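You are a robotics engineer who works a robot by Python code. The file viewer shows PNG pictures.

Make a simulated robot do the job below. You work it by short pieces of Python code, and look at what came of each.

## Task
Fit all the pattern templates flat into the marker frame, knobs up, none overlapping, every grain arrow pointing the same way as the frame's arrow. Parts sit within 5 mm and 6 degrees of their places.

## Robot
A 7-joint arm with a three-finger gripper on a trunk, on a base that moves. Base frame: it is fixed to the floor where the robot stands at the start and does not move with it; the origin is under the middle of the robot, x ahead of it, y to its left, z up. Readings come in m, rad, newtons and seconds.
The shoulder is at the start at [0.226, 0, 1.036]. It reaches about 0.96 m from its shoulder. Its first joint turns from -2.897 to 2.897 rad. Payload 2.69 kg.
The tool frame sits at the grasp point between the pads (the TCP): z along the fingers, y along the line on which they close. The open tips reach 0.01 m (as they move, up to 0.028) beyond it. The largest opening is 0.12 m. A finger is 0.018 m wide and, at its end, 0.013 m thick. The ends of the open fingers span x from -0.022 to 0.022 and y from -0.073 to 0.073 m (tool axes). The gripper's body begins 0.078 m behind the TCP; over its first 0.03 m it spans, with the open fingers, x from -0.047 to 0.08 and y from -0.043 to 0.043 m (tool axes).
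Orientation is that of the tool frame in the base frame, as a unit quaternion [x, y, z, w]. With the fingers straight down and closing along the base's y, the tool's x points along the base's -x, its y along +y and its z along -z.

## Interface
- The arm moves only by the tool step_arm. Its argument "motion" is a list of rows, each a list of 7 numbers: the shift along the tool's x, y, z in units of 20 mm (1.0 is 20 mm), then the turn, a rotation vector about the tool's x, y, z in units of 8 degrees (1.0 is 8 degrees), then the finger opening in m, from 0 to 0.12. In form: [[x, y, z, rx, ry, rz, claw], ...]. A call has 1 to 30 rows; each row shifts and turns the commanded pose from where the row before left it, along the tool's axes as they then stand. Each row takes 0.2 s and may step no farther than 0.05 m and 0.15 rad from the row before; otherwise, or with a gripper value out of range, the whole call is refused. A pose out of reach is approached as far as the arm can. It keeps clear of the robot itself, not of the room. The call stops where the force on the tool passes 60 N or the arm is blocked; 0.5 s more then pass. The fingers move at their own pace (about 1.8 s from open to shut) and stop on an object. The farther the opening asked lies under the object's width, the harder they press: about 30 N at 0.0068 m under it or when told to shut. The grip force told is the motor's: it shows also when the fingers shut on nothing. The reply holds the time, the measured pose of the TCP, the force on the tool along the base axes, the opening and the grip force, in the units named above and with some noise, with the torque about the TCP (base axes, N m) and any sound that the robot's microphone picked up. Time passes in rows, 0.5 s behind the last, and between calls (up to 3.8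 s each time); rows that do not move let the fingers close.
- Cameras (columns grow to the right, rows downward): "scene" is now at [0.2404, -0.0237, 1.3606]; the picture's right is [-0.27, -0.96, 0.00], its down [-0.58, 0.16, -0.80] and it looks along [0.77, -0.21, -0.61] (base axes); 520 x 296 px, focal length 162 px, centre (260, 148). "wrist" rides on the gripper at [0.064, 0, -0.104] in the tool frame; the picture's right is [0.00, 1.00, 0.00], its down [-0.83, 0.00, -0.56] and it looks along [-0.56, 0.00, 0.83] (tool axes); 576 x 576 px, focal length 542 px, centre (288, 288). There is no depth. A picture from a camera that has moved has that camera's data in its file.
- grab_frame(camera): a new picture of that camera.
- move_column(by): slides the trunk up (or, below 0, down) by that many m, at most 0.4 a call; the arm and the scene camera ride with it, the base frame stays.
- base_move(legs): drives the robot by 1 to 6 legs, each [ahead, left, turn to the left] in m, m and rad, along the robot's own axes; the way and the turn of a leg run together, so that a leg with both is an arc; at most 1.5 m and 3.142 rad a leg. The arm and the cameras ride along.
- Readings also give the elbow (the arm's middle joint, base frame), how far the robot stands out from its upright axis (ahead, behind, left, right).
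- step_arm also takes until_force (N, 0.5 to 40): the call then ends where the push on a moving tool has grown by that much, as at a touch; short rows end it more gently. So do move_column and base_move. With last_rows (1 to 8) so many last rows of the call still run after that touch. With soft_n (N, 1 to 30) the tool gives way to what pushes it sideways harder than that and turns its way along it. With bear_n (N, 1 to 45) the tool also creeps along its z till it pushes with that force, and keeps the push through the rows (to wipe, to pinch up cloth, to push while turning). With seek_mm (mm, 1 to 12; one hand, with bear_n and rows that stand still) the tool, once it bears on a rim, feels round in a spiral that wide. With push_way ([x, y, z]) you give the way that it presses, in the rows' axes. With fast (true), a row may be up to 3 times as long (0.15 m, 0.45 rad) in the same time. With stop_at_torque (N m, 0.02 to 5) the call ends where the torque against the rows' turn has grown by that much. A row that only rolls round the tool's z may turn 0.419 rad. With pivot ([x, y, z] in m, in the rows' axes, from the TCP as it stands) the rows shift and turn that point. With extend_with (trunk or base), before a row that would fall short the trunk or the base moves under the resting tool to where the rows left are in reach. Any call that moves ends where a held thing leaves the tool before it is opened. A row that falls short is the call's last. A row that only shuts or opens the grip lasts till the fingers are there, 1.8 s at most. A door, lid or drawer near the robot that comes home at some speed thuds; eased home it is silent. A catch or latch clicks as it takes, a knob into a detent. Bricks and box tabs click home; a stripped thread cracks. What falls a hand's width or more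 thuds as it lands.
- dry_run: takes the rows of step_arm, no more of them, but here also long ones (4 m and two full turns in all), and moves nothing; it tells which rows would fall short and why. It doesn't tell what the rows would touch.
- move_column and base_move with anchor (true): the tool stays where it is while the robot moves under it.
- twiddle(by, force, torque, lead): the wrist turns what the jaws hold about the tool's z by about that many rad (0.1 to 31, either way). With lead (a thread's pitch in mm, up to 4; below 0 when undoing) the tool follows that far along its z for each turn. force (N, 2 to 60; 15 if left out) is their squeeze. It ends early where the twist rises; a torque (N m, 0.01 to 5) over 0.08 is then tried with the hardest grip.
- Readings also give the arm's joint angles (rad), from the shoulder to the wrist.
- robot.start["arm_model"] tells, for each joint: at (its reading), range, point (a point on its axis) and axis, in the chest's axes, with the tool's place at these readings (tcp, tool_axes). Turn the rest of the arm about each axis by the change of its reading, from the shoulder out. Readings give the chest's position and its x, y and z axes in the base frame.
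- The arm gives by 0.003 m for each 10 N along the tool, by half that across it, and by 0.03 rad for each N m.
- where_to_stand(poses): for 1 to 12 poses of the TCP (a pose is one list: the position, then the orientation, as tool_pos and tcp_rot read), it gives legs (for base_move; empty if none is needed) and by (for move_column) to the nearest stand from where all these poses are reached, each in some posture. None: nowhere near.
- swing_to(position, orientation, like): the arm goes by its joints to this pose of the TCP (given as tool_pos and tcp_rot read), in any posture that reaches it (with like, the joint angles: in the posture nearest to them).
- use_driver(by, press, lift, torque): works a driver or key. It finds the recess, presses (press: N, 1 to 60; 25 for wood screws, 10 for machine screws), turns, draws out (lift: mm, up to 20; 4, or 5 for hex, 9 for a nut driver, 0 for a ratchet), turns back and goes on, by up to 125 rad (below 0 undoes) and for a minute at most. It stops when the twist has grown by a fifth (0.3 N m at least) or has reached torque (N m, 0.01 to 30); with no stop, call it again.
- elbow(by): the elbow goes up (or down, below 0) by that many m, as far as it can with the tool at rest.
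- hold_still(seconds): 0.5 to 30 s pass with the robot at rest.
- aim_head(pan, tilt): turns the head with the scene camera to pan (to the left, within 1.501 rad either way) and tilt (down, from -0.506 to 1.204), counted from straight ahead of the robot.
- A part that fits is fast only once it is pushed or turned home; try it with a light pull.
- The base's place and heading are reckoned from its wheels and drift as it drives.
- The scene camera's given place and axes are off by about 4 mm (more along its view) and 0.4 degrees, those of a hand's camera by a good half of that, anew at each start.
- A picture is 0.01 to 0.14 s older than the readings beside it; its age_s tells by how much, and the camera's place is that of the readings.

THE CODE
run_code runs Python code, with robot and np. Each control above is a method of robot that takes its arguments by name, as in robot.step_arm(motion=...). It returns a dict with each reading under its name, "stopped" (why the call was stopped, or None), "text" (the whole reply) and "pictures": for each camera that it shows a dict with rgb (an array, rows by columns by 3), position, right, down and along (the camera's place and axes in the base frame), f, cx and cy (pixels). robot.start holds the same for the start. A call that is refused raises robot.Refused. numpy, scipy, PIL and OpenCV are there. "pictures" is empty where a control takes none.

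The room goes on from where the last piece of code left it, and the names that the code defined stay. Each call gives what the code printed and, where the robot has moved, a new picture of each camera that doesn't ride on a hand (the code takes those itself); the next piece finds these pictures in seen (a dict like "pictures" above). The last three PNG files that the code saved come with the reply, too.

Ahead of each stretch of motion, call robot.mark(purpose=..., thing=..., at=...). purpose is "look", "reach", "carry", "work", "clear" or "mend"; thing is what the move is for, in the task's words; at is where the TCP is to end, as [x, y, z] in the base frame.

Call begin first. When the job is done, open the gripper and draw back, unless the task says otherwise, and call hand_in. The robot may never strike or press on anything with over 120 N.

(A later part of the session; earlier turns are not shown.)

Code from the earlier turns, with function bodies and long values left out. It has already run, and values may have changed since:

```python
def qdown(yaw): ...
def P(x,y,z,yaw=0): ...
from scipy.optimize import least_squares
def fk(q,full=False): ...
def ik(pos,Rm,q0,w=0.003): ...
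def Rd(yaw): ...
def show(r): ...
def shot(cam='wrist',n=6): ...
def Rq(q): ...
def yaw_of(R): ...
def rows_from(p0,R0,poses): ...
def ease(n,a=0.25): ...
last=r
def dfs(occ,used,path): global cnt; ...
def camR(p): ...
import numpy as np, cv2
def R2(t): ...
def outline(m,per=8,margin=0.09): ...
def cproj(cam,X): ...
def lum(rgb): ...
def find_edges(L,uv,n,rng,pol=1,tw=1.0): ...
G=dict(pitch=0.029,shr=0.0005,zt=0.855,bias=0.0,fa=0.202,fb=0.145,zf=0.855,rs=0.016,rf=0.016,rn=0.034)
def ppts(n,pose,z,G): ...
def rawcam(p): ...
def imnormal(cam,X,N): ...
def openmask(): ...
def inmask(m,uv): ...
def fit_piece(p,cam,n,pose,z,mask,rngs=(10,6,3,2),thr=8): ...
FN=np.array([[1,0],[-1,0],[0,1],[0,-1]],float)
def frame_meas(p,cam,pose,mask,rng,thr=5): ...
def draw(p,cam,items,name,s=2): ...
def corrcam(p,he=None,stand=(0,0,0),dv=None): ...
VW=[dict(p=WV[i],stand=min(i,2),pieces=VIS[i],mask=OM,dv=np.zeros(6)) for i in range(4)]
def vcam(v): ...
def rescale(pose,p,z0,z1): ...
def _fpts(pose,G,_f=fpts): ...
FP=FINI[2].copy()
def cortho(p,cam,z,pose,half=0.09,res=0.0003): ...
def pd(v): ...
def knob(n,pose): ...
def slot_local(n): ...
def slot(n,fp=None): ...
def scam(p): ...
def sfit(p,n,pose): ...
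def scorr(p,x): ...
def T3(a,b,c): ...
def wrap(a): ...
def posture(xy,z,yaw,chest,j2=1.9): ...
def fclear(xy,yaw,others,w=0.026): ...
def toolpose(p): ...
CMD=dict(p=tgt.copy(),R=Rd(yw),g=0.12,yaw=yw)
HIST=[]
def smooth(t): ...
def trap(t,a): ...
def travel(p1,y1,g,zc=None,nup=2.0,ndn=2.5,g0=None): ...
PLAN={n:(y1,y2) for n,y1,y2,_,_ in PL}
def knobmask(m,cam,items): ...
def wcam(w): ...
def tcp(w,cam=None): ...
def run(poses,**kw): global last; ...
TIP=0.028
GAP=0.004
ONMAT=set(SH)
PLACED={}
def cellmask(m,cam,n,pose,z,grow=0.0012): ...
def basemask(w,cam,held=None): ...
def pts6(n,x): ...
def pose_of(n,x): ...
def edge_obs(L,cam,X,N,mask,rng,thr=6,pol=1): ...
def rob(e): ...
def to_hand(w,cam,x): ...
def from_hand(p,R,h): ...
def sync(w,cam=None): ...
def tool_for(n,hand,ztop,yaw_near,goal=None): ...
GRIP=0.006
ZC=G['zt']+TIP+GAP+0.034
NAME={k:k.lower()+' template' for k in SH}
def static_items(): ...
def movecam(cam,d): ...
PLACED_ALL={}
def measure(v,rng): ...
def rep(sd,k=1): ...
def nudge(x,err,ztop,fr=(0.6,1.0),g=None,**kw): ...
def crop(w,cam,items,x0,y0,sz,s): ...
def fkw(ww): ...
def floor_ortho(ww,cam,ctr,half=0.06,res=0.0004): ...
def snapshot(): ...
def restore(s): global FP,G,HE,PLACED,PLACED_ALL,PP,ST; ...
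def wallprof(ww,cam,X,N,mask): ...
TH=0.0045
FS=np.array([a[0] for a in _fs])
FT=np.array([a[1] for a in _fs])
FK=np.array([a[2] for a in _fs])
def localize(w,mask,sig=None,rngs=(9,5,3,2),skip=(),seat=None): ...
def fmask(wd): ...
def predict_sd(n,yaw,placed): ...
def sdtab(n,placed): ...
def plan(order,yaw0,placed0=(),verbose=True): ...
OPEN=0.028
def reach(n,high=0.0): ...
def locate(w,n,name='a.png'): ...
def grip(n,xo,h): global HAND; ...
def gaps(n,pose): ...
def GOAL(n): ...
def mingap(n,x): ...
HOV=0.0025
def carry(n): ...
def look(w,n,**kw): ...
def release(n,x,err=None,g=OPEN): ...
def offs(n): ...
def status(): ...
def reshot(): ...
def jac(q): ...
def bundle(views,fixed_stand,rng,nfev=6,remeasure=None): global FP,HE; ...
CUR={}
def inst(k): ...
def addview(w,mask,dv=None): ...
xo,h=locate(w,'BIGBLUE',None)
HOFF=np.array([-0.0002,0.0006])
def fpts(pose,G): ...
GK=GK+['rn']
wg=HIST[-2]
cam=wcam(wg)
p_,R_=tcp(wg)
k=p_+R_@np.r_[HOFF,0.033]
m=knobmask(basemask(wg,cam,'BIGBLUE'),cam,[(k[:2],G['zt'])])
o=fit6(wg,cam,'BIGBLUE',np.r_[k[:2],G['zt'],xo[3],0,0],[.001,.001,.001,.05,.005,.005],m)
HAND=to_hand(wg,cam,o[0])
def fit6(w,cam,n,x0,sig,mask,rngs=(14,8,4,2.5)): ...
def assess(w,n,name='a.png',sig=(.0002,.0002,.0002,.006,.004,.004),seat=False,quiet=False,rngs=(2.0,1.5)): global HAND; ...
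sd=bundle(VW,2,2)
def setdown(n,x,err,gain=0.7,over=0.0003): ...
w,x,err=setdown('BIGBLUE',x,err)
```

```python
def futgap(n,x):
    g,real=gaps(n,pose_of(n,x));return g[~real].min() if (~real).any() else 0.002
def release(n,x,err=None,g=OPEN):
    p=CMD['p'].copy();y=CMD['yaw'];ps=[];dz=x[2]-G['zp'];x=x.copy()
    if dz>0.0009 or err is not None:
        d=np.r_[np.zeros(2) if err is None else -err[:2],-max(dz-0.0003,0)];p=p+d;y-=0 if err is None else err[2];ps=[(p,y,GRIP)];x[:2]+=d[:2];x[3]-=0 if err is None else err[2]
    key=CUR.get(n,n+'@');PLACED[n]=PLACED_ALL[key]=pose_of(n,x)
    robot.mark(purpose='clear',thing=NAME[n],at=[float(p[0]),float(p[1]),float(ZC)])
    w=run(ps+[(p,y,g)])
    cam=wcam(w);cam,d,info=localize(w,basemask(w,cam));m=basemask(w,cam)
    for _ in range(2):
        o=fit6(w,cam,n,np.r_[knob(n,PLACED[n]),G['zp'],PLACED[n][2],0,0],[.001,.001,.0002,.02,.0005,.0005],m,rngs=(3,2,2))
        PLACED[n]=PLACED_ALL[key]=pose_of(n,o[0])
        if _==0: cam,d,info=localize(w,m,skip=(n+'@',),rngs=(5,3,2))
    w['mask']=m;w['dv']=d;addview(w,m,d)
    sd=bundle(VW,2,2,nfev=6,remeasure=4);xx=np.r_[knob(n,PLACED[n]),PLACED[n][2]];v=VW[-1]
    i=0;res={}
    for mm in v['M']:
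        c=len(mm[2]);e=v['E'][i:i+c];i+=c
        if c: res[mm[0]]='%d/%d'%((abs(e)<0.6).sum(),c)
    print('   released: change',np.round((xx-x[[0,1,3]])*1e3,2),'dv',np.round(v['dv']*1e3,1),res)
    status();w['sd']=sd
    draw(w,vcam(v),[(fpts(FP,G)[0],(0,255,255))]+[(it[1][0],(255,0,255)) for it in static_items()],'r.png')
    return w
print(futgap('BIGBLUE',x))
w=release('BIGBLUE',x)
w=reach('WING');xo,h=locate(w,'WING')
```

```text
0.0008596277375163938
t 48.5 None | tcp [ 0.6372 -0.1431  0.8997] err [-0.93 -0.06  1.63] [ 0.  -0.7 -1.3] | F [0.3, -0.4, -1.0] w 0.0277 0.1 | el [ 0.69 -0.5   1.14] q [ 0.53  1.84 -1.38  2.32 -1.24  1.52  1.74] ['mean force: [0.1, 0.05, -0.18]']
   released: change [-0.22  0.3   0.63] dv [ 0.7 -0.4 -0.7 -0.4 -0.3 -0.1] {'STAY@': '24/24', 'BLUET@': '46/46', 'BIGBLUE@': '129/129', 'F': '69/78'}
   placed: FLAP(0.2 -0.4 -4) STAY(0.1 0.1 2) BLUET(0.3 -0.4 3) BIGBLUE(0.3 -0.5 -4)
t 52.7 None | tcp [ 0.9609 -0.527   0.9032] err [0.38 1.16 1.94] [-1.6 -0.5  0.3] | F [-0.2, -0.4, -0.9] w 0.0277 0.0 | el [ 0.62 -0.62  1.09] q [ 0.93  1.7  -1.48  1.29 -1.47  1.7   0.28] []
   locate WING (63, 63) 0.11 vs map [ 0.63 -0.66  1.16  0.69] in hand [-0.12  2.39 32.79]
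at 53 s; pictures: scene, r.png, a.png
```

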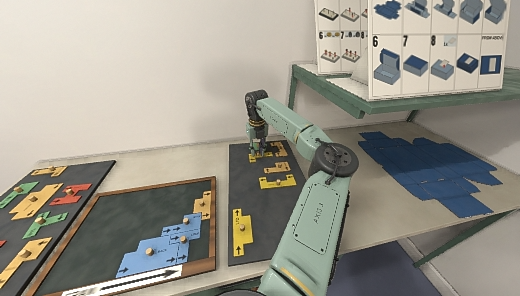

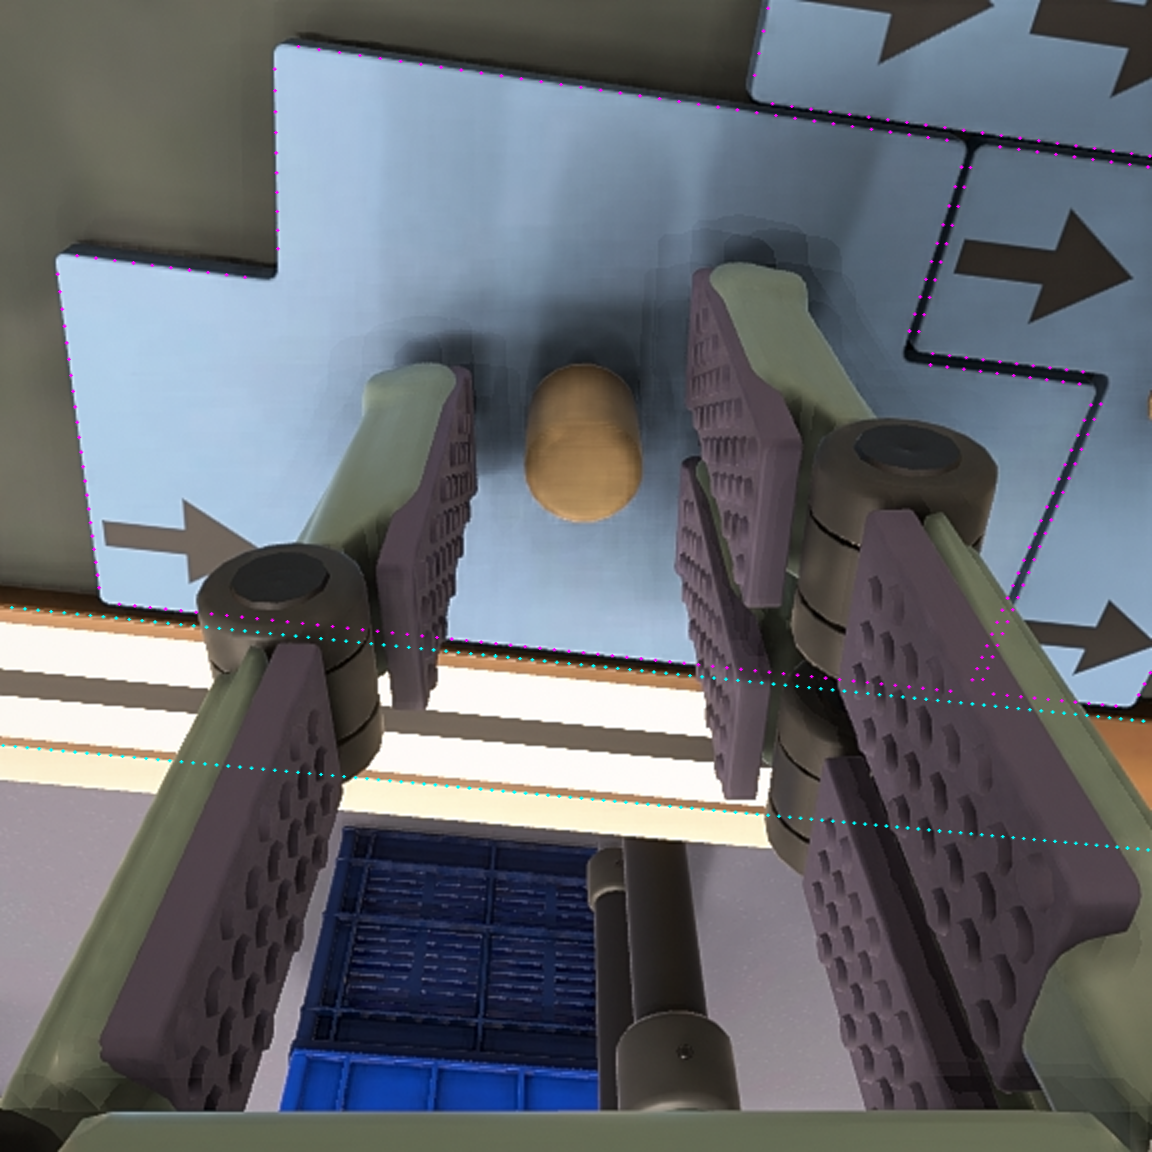

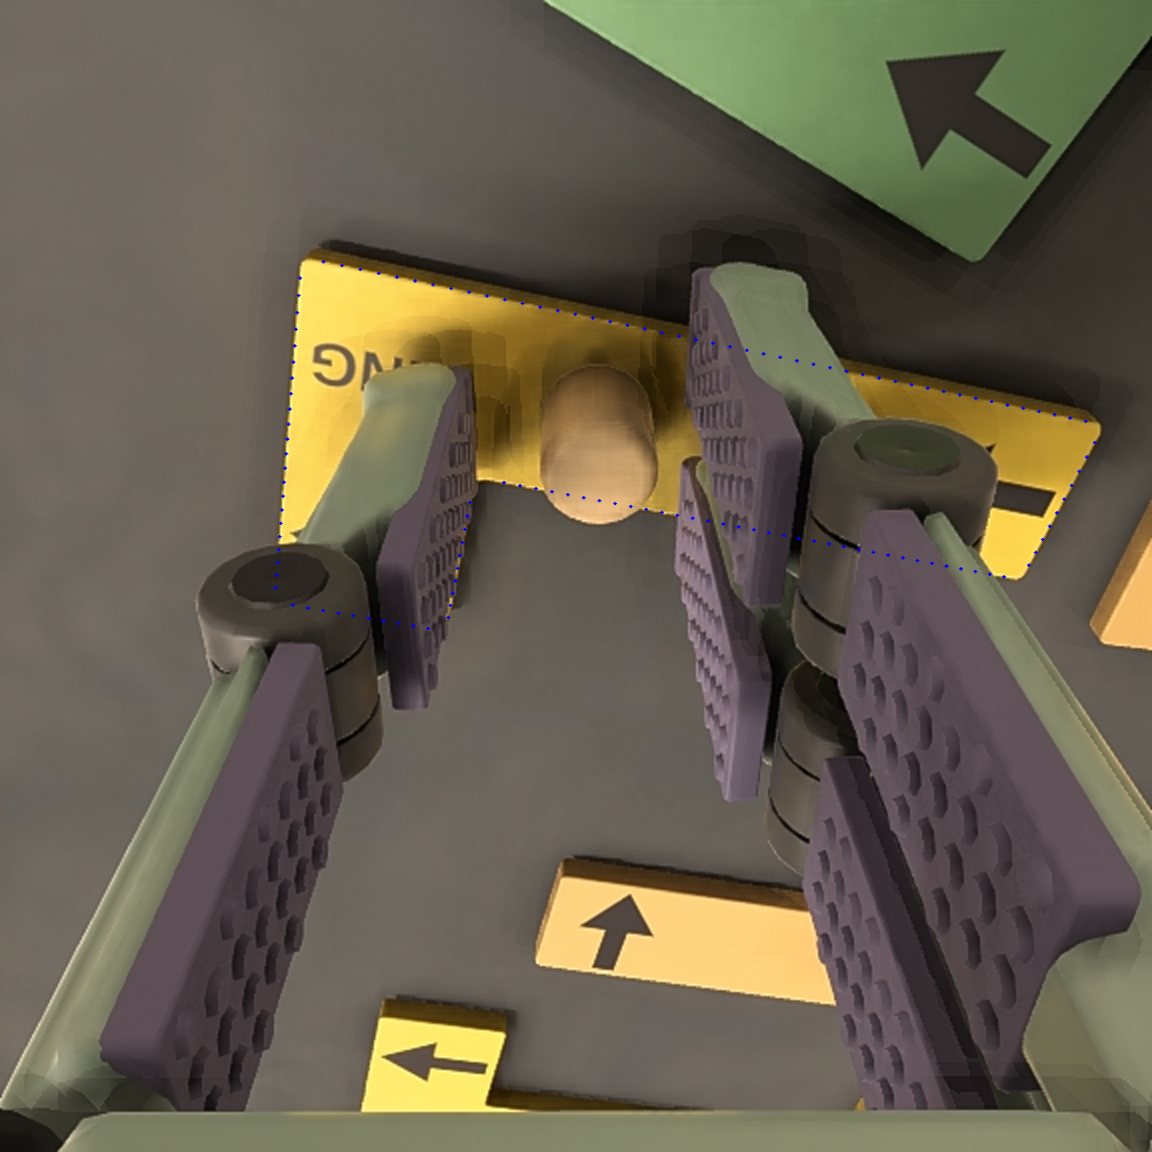

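```python
def carry(n):
    p1,y1=tool_for(n,HAND,G['zf']+TH+HOV-0.0005,PLAN[n][1],GOAL(n))
    robot.mark(purpose='carry',thing=NAME[n],at=[float(p1[0]),float(p1[1]),float(p1[2]-HOV-0.005)])
    ONMAT.discard(n);ps=travel(p1,y1,GRIP,zc=ZC,nup=2.5,ndn=3)
    if len(ps)<30: ps.append(ps[-1])
    if len(ps)>30: run(ps[:-4]);ps=ps[-4:]
    return run(ps)
addview(w,w['mask'])
w=grip('WING',xo,h);w=carry('WING');x,err=look(w,'WING')
```

```text
t 53.3 None | tcp [ 0.9607 -0.529   0.9012] err [0.01 0.87 0.69] [-1.2 -1.2 -1.1] | F [-0.4, 0.1, 0.1] w 0.0136 9.4 | el [ 0.62 -0.62  1.09] q [ 0.93  1.7  -1.48  1.28 -1.47  1.7   0.27] []
   gripped (73, 74) 0.1 hand [-0.2   0.51 31.81] turned 35.3 tilt [-0.3  0.2]
t 59.3 None | tcp [ 0.6153 -0.0319  0.9043] err [-1.25 -1.01 -0.63] [-2.6  1.2  2.2] | F [-0.9, 0.3, -0.2] w 0.0136 21.5 | el [ 0.73 -0.37  1.09] q [ 0.13  1.71 -1.36  2.1  -1.35  1.68 -1.26] []
   held (73, 73) 0.1 hand [ 0.   0.6 31.8] slip [-0.2  0.1 -0.  15.4  0.6 -0.7] loc [-0.4  0.4  1.5 -0.8 -1.6  1. ] {'BIGBLUE@': (41, 0.04), 'FNi': (45, -0.06)}
   -> WING off [-1.74 -0.68 18.58] sd [0.09 0.11 0.22 0.96] over seat 8.50 tilt [-3.7 -2.5]
      min gap -1.40 vis-cmd [-1.53 -0.67  0.96] vis-fk [-1.41 -1.23  1.08]
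at 59 s; pictures: scene, a.png
```

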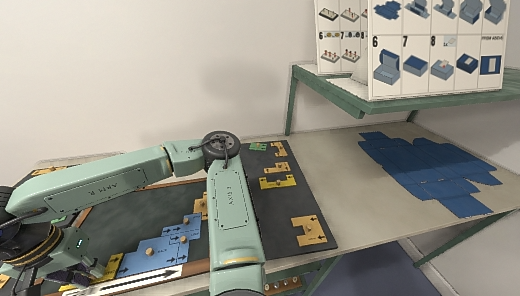

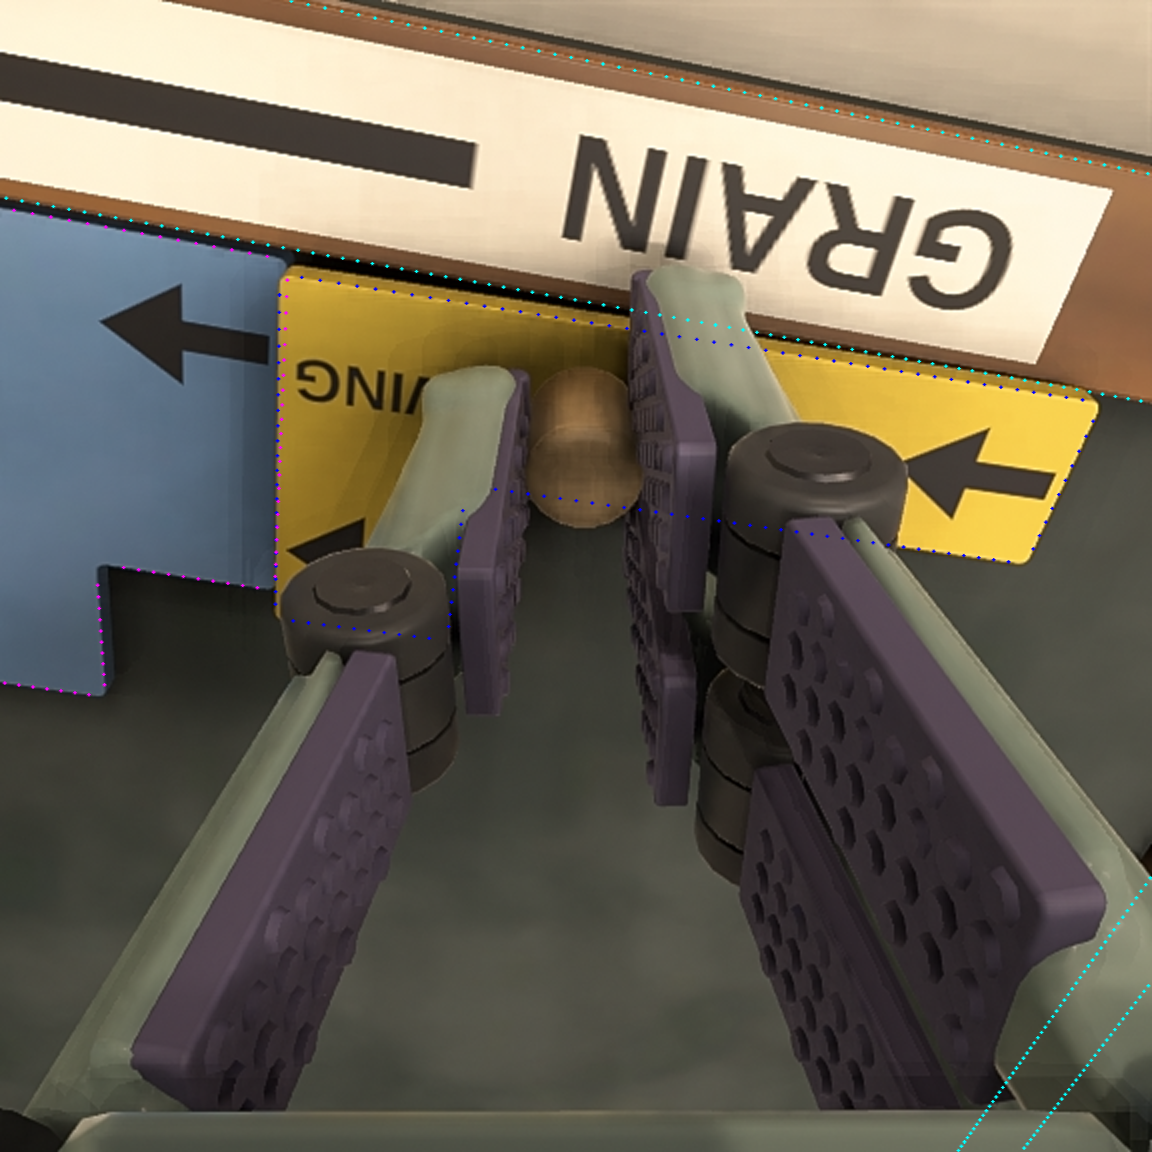

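```python
def grip(n,xo,h):
    global HAND
    R=Rd(CMD['yaw']);d=R@(h[0]-np.r_[HOFF,TIP+GAP]);p0=CMD['p'].copy();y=CMD['yaw']
    if abs(d[2])>0.004: ps=[(p0+np.r_[d[:2]*min(1,2*s),d[2]*s],y,OPEN) for s in(0.3,0.75,1.0)]+[(p0+d,y,GRIP)]
    elif np.linalg.norm(d[:2])>0.0012 or abs(d[2])>0.0015: ps=[(p0+d,y,0.023),(p0+d,y,GRIP)]
    else: ps=[(p0,y,GRIP)]
    w=run(ps);cam=wcam(w);p_,R_=tcp(w);k=p_+R_@np.r_[HOFF,TIP+GAP]
    m=knobmask(basemask(w,cam,n),cam,[(k[:2],G['zt'])])
    o=fit6(w,cam,n,np.r_[k[:2],G['zt'],xo[3],0,0],[.001,.001,.001,.05,.005,.005],m);HAND=to_hand(w,cam,o[0])
    print('   gripped',o[2:4],round(o[4],2),'hand',np.round(HAND[0]*1e3,2),'turned',round((o[0][3]-xo[3])*1e3,1),'tilt',np.round(o[0][4:]*1e3,1))
    assert 0.012<last['gripper_width']<0.016 and o[2]>0.8*o[3]
    return w
def sane(w):
    o=w['held'];return o[2]>0.85*o[3] and w['sdx'][:2].max()<0.0004 and all(abs(v[1])<0.7 for v in w['info'].values() if v[0]>8)
def align(n,x,err):
    w=nudge(x,err*0.9,min(x[2],G['zp']+0.0068),fr=(0.6,1.0));return (w,)+look(w,n)
addview(w,w['mask'],w['dv'])
w,x,err=align('WING',x,err)
if sane(w) and mingap('WING',x)>0.0005: w,x,err=setdown('WING',x,err);print(futgap('WING',x))
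```

```text
t 60.0 None | tcp [ 0.6169 -0.0317  0.9036] err [-1.22 -1.42  0.44] [-1.5 -1.3 -0.2] | F [0.0, 0.9, -0.3] w 0.0136 20.9 | el [ 0.73 -0.37  1.09] q [ 0.14  1.71 -1.37  2.1  -1.35  1.68 -1.25] []
   held (73, 73) 0.08 hand [-0.   0.6 31.8] slip [ 0.  -0.   0.   0.6  0.5 -0.4] loc [-0.8 -0.1  0.5 -0.8 -0.4  1.8] {'BIGBLUE@': (42, -0.0), 'FNi': (68, -0.04)}
   -> WING off [-0.61 -0.9   0.91] sd [0.09 0.11 0.22 0.8 ] over seat 6.78 tilt [-2.2 -4.2]
      min gap 0.89 vis-cmd [-2.04 -1.53  0.93] vis-fk [-1.84 -0.7   1.47]
t 61.0 None | tcp [ 0.6166 -0.0307  0.8976] err [-1.64 -1.05  0.91] [-2.5 -1.3 -0.1] | F [0.7, 0.5, 0.6] w 0.0136 20.8 | el [ 0.73 -0.37  1.09] q [ 0.13  1.7  -1.38  2.11 -1.36  1.67 -1.25] []
   held (74, 74) 0.08 hand [-0.1  0.6 31.8] slip [ 0.1 -0.   0.   0.4 -0.2  1.5] loc [-0.2  0.2  0.1 -0.4 -0.1  1.4] {'BIGBLUE@': (60, -0.03), 'FNi': (19, -0.06)}
   -> WING off [-0.19  0.4   1.06] sd [0.11 0.07 0.22 0.92] over seat 0.47 tilt [-3.1 -2.5]
      min gap 1.24 vis-cmd [-1.83 -0.8   1.06] vis-fk [-1.34 -0.42  1.57]
0.0010154611397000658
at 61 s; pictures: scene, a.png
```

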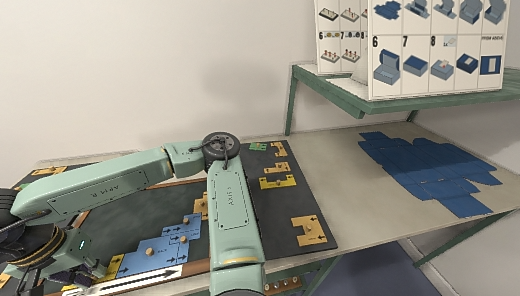

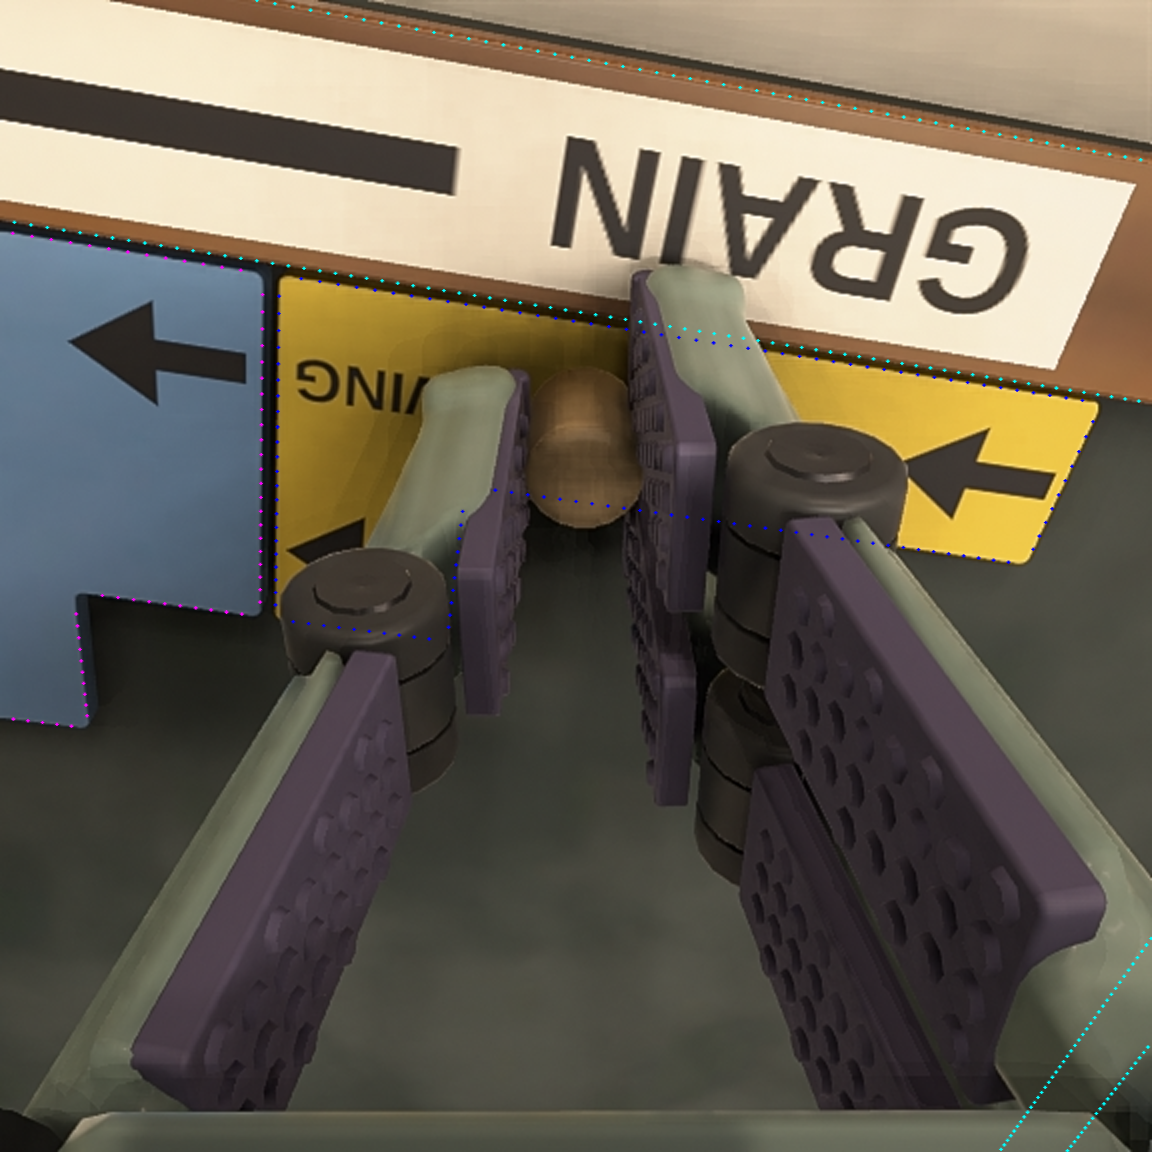

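```python
def fetch(n,high=0.0):
    w=reach(n,high);xo,h=locate(w,n,'g.png')
    assert np.abs(h[0][:2]).max()<0.005,h[0]
    addview(w,w['mask']);w=grip(n,xo,h);w=carry(n);x,err=look(w,n)
    return w,x,err
w=release('WING',x)
w,x,err=fetch('LID')
```

```text
t 61.8 None | tcp [ 0.6166 -0.0307  0.8976] err [-1.64 -1.04  0.92] [-2.5 -1.4 -0.1] | F [0.0, -0.4, -0.2] w 0.0275 0.0 | el [ 0.73 -0.37  1.09] q [ 0.13  1.7  -1.38  2.11 -1.36  1.67 -1.25] ['mean force: [0.07, -0.16, -0.19]']
   released: change [ 0.22 -0.14 -0.32] dv [-0.1  0.1 -0.1 -0.6 -0.1  1.3] {'BIGBLUE@': '50/50', 'WING@': '65/65', 'F': '56/63'}
   placed: FLAP(0.2 -0.5 -4) STAY(0.0 0.0 2) BLUET(0.3 -0.5 3) BIGBLUE(0.2 -0.6 -4) WING(0.3 0.3 1)
t 65.5 None | tcp [ 0.6337 -0.3963  0.9014] err [-1.11 -0.75  0.11] [ 0.4 -2.1  7. ] | F [0.0, 0.3, -0.1] w 0.0275 0.1 | el [ 0.45 -0.7   1.09] q [ 1.45  1.7  -1.23  2.54 -1.21  1.65 -1.94] []
   locate LID (51, 51) 0.1 vs map [0.01 0.08 0.05 0.53] in hand [-1.19  1.49 32.06]
t 66.4 None | tcp [ 0.6347 -0.3955  0.9007] err [-1.23 -0.68 -0.52] [-0.9 -2.  -4.1] | F [0.0, 0.2, 0.9] w 0.0139 22.6 | el [ 0.45 -0.7   1.09] q [ 1.45  1.71 -1.23  2.54 -1.21  1.65 -1.93] []
   gripped (56, 56) 0.09 hand [ 0.15  0.51 31.48] turned 13.1 tilt [0.2 1.6]
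t 70.4 None | tcp [ 0.6579 -0.0057  0.9039] err [-1.8  -0.9  -0.59] [-1.2 -0.9 -1.4] | F [0.7, 0.2, 0.5] w 0.0139 23.6 | el [ 0.72 -0.36  1.15] q [ 0.12  1.88 -1.5   1.95 -1.26  1.52  0.3 ] []
   held (56, 56) 0.1 hand [ 0.1  0.6 31.4] slip [ 0.1 -0.   0.   2.8  0.9 -0.4] loc [-0.1 -0.6  0.1 -0.6  0.2  0.1] {'STAY@': (17, 0.02), 'BIGBLUE@': (64, 0.07), 'WING@': (55, -0.03), 'FNi': (61, 0.02), 'FNo': (49, 0.08)}
   -> LID off [-1.81 -1.64  1.57] sd [0.06 0.05 0.13 0.4 ] over seat 7.18 tilt [ 2.8 -2. ]
      min gap -0.41 vis-cmd [-1.89 -1.57 -0.42] vis-fk [-1.78 -1.49  0.49]
at 70 s; pictures: scene, r.png, g.png, a.png
```

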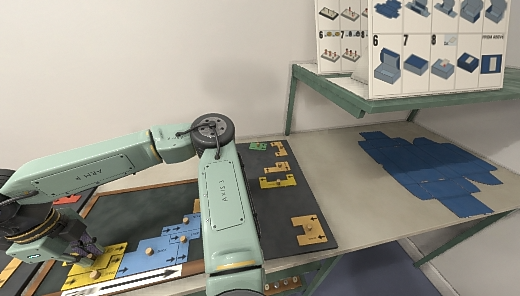

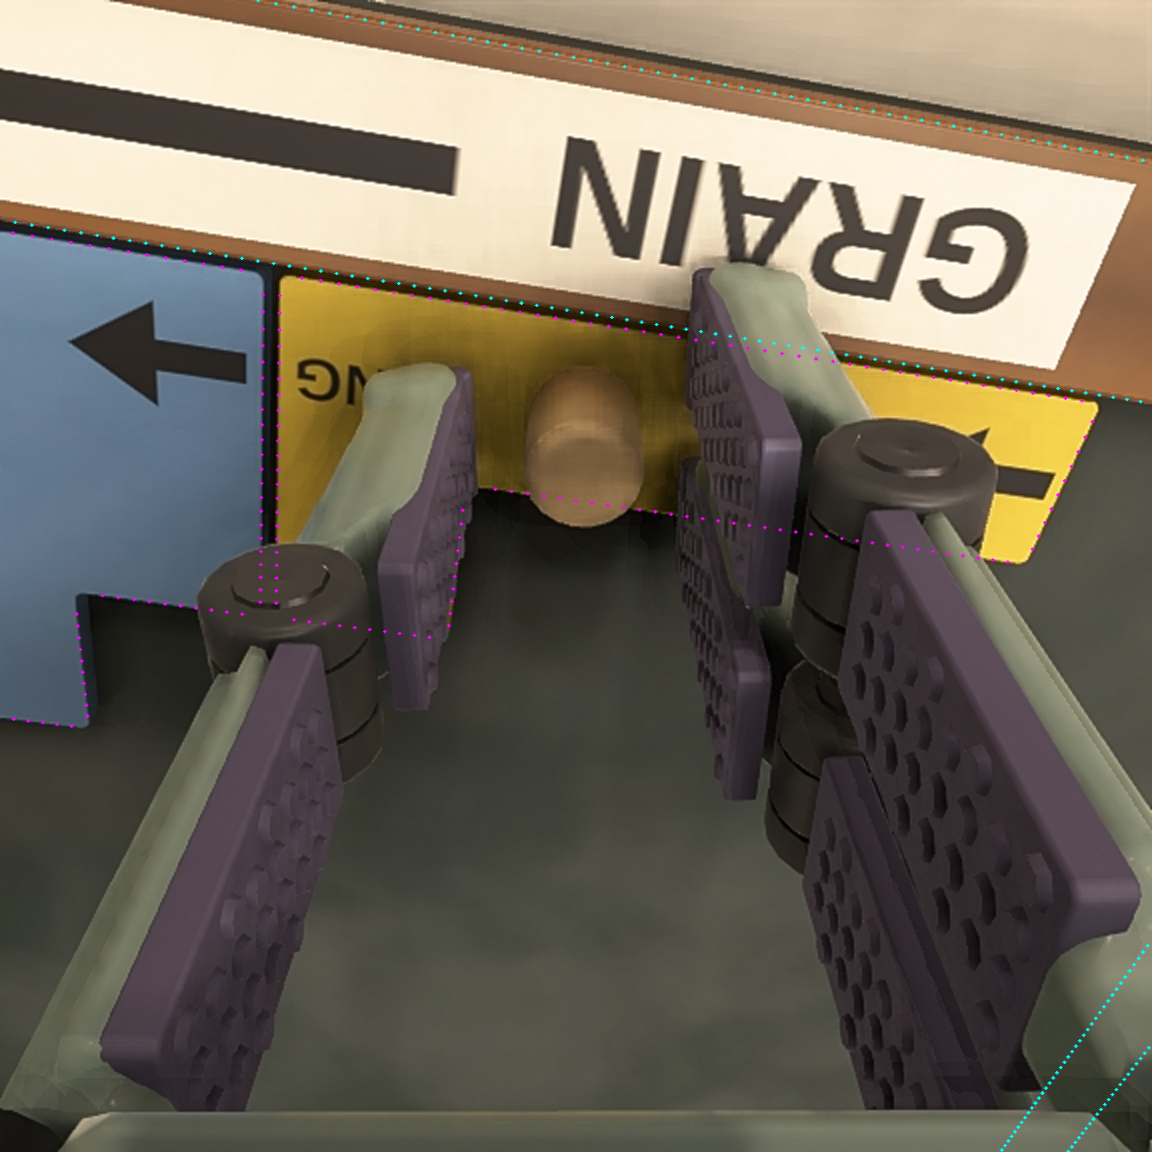

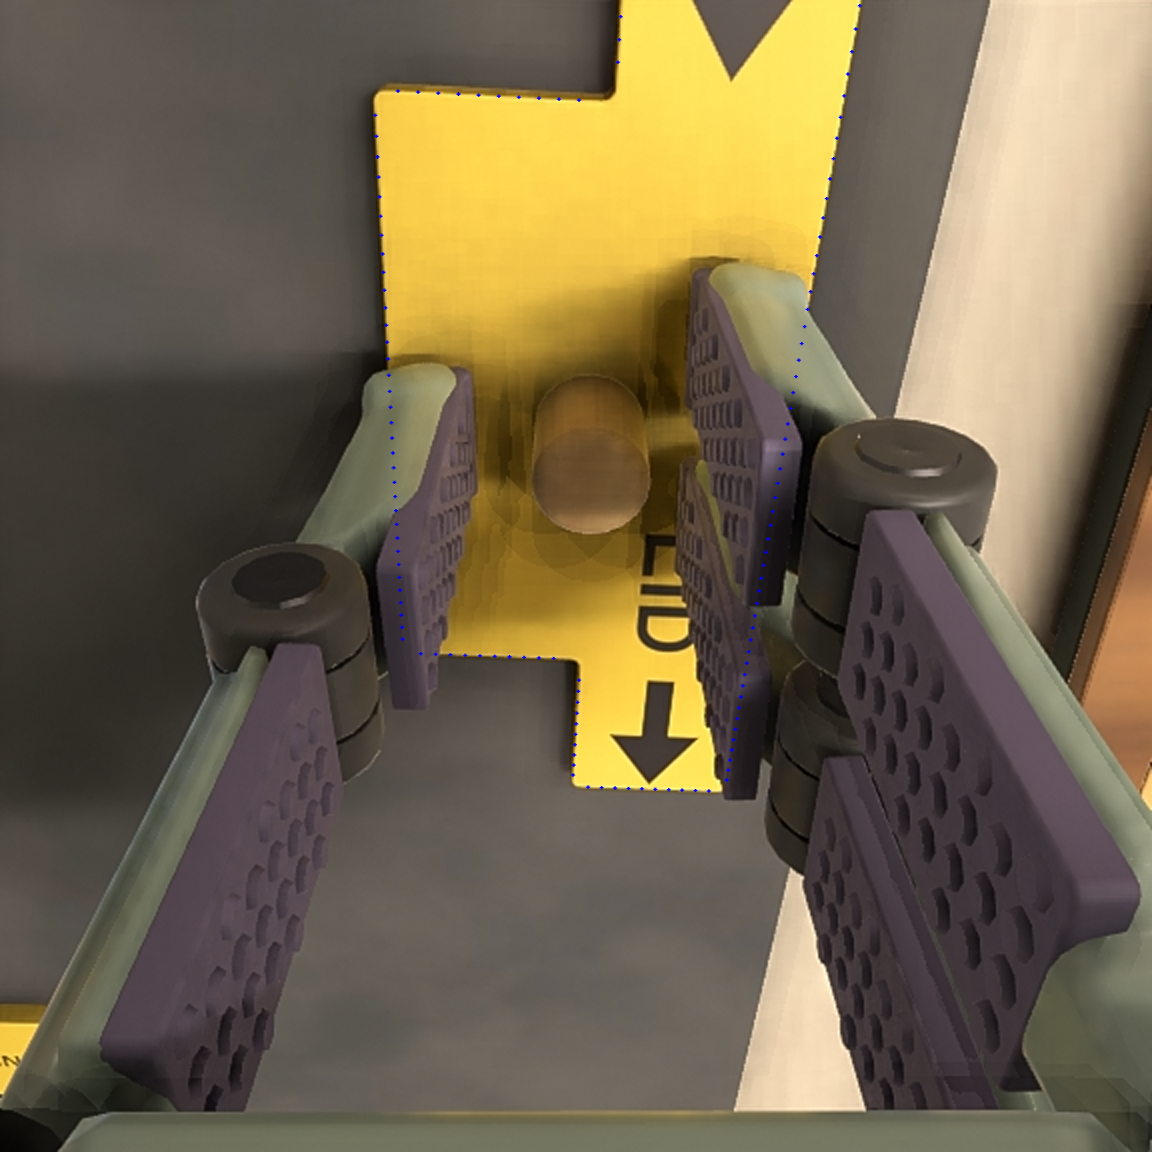

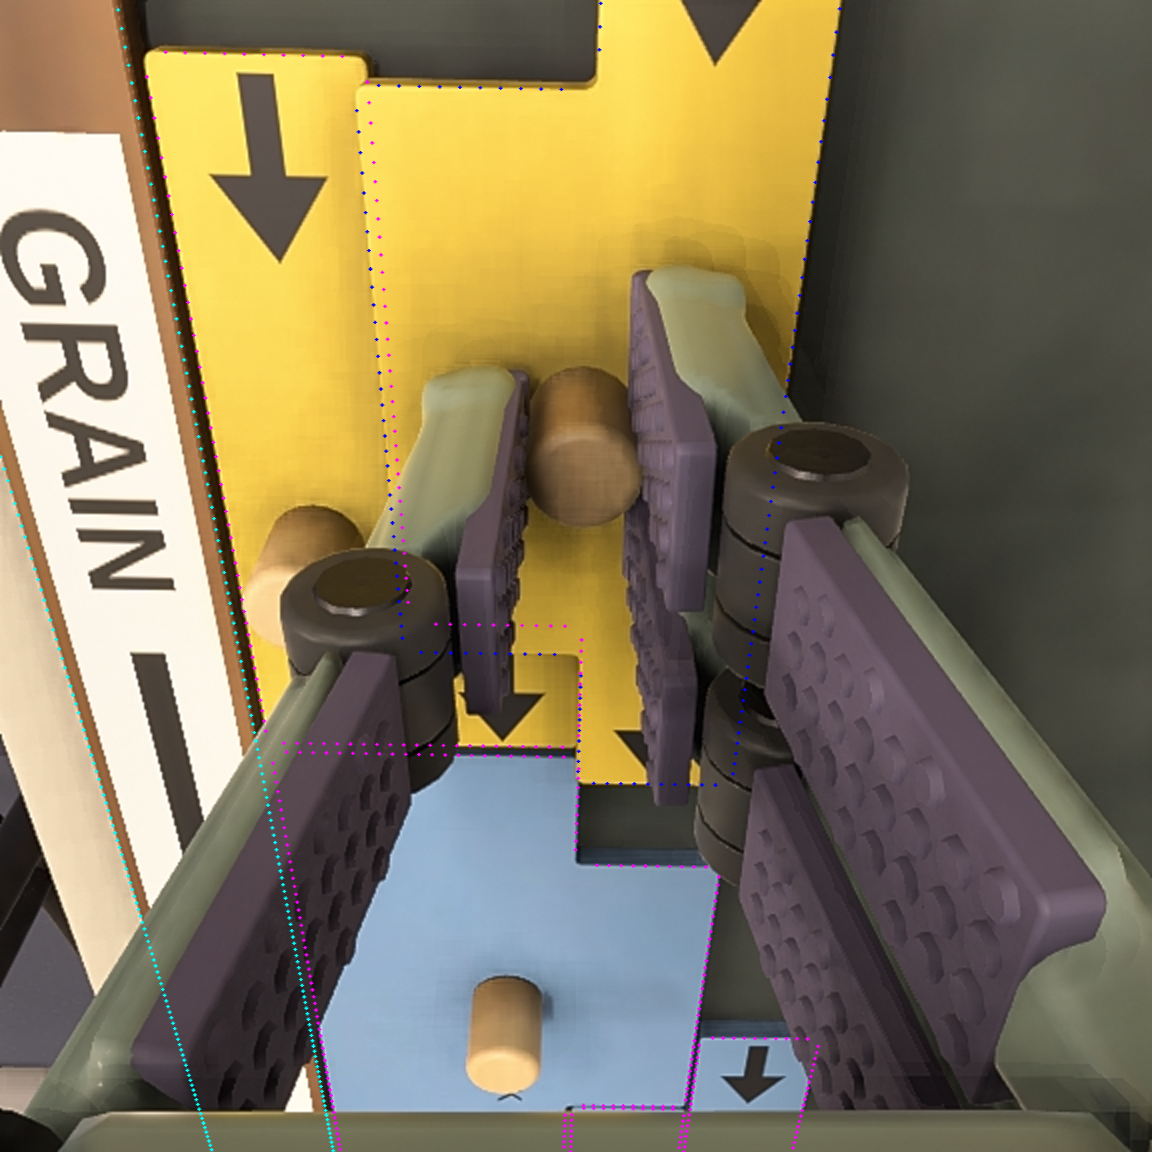

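```python
OFFS=np.array([-0.0016,-0.0011,0.0003])
def carry(n):
    p1,y1=tool_for(n,HAND,G['zf']+TH+HOV,PLAN[n][1],GOAL(n));p1=p1-OFFS
    robot.mark(purpose='carry',thing=NAME[n],at=[float(p1[0]),float(p1[1]),float(p1[2]-HOV-0.005)])
    ONMAT.discard(n);ps=travel(p1,y1,GRIP,zc=ZC,nup=2.5,ndn=3)
    if len(ps)<30: ps.append(ps[-1])
    if len(ps)>30: run(ps[:-4]);ps=ps[-4:]
    return run(ps)
def seat(n,w,x,err):
    addview(w,w['mask'],w['dv'])
    for k in range(3):
        if not sane(w): print('NOT SANE');return w,x,err,False
        g0=gaps(n,GOAL(n));best=g0[0][g0[1]].min() if g0[1].any() else 0.0015
        if mingap(n,x)>min(0.0005,best-0.0004) and np.abs(err[:2]).max()<0.0013: break
        w,x,err=align(n,x,err)
    else: print('not aligned');return w,x,err,False
    w,x,err=setdown(n,x,err);print('      future gap %.2f'%(futgap(n,x)*1e3),'goal-slot',np.round((GOAL(n)-slot(n))*1e3,2))
    return w,x,err,sane(w) and x[2]-G['zp']<0.0012 and last['stopped'] is None
w,x,err,ok=seat('LID',w,x,err)
```

```text
t 70.8 None | tcp [ 0.6599 -0.0047  0.9026] err [-1.37 -1.35 -1.47] [-2.  -1.2 -0.9] | F [-0.1, -0.1, -0.7] w 0.0139 22.2 | el [ 0.72 -0.36  1.15] q [ 0.11  1.88 -1.5   1.94 -1.26  1.52  0.3 ] []
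   held (56, 56) 0.1 hand [ 0.1  0.6 31.4] slip [ 0.   0.   0.   0.7  0.1 -0.3] loc [-0.8  0.2  1.2 -0.7  1.   1.2] {'STAY@': (18, 0.06), 'BIGBLUE@': (65, 0.06), 'WING@': (61, -0.0), 'FNi': (55, -0.0), 'FNo': (48, 0.09)}
   -> LID off [-0.49  0.19  2.41] sd [0.05 0.05 0.13 0.4 ] over seat 6.98 tilt [ 2.1 -1.7]
      min gap 0.91 vis-cmd [-2.2  -1.19 -0.25] vis-fk [-1.12 -1.77  1.15]
t 71.9 None | tcp [ 0.6611 -0.0045  0.8968] err [-0.27 -0.99 -0.57] [-0.8  0.7 -0.2] | F [-0.6, 0.8, -0.1] w 0.0139 22.6 | el [ 0.72 -0.36  1.14] q [ 0.12  1.87 -1.52  1.95 -1.27  1.51  0.3 ] []
   held (56, 56) 0.09 hand [ 0.2  0.5 31.3] slip [-0.1  0.   0.1 -0.8  1.1 -0.1] loc [-1.3 -0.2  0.5 -1.3 -0.2  0.4] {'STAY@': (12, -0.06), 'BIGBLUE@': (59, 0.04), 'WING@': (86, -0.0), 'FNi': (51, -0.01), 'FNo': (41, 0.02)}
   -> LID off [ 0.12 -0.04  1.47] sd [0.04 0.06 0.12 0.4 ] over seat 0.70 tilt [ 3.8 -1.2]
      min gap 1.30 vis-cmd [-1.54 -1.34  0.04] vis-fk [-1.91 -1.52  0.73]
      future gap 0.90 goal-slot [0.28 0.22 1.45]
at 72 s; pictures: scene, a.png
```

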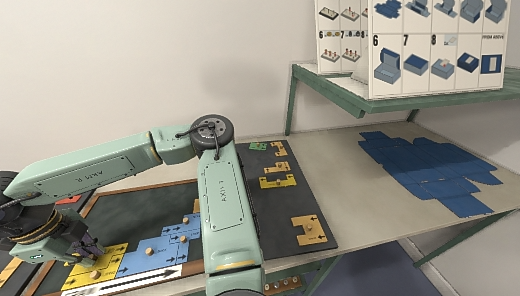

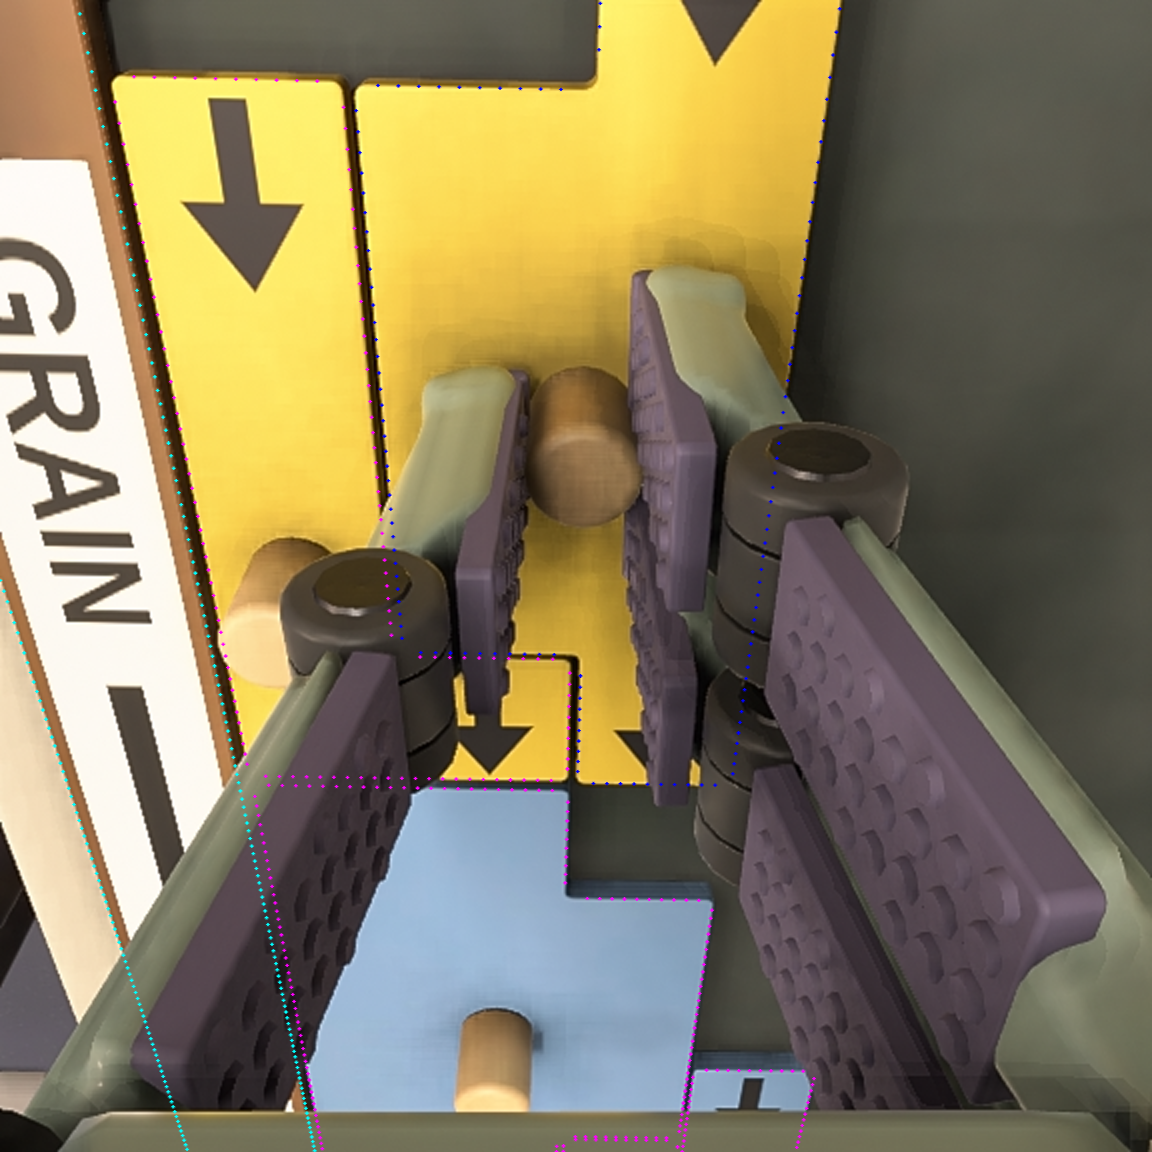

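```python
def GOAL(n):
    s=slot(n)
    def f(d):
        g,real=gaps(n,s+d*[1e-3,1e-3,1e-2]);return np.r_[np.exp(-g/0.0012)*np.where(real,0.8,1.0),0.5*d]
    return s+least_squares(f,np.zeros(3)).x*[1e-3,1e-3,1e-2]
assert ok
w=release('LID',x)
w,x,err=fetch('CUFF')
```

```text
t 72.7 None | tcp [ 0.661  -0.0045  0.8967] err [-0.37 -0.99 -0.67] [-0.8  0.7 -0.2] | F [0.2, -0.1, 0.2] w 0.0276 0.1 | el [ 0.72 -0.36  1.14] q [ 0.12  1.87 -1.52  1.95 -1.27  1.51  0.3 ] ['mean force: [-0.07, -0.11, 0.02]']
   released: change [ 0.01 -0.06 -2.48] dv [-1.1 -0.   0.3 -1.2 -0.1  0.6] {'STAY@': '18/18', 'BIGBLUE@': '75/75', 'WING@': '82/82', 'LID@': '53/53', 'F': '81/81'}
   placed: FLAP(0.2 -0.5 -3) STAY(0.0 0.0 2) BLUET(0.3 -0.5 3) BIGBLUE(0.2 -0.6 -4) WING(0.2 0.2 2) LID(0.2 0.0 1)
t 77.6 None | tcp [ 0.8593 -0.6003  0.9012] err [ 1.01 -0.08 -0.07] [ 0.9  2.  -0.4] | F [-0.4, 0.9, 0.3] w 0.0276 0.0 | el [ 0.51 -0.68  1.09] q [ 1.28  1.72 -1.46  1.6  -1.42  1.68 -0.71] []
   locate CUFF (64, 64) 0.07 vs map [ 0.4  -1.3  -0.12  0.64] in hand [-1.56  0.76 32.05]
t 78.5 None | tcp [ 0.8574 -0.6003  0.8999] err [-0.34  1.15 -1.37] [ 2.6 -0.  -0.4] | F [-0.6, 0.4, 0.1] w 0.0137 22.7 | el [ 0.51 -0.69  1.09] q [ 1.28  1.72 -1.46  1.6  -1.42  1.67 -0.71] []
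   gripped (61, 61) 0.08 hand [ 0.06  0.57 31.2 ] turned 17.6 tilt [ 0.3 -3.7]
t 83.6 None | tcp [0.6516 0.0669 0.905 ] err [-0.57 -0.4   0.7 ] [0.4 1.7 4.1] | F [0.0, -1.1, -1.0] w 0.0137 23.0 | el [ 0.72 -0.29  1.14] q [-0.09  1.85 -1.54  1.75 -1.29  1.54  2.31] []
   held (57, 57) 0.07 hand [ 0.1  0.6 31.2] slip [ 0.  -0.1 -0.   2.1 -2.2  2.5] loc [-0.7 -1.5 -1.5 -0.   0.4  0.2] {'STRAP': (26, -0.06), 'WING@': (35, 0.14), 'LID@': (41, 0.09), 'FLo': (38, -0.1), 'FNi': (18, -0.0), 'FNo': (17, 0.18)}
   -> CUFF off [ 0.29 -0.84  6.29] sd [0.04 0.09 0.11 0.54] over seat 6.93 tilt [-5.6  6.8]
      min gap 0.07 vis-cmd [-1.29 -1.89 -0.8 ] vis-fk [ 0.16 -1.19  1.57]
at 84 s; pictures: scene, r.png, g.png, a.png
```

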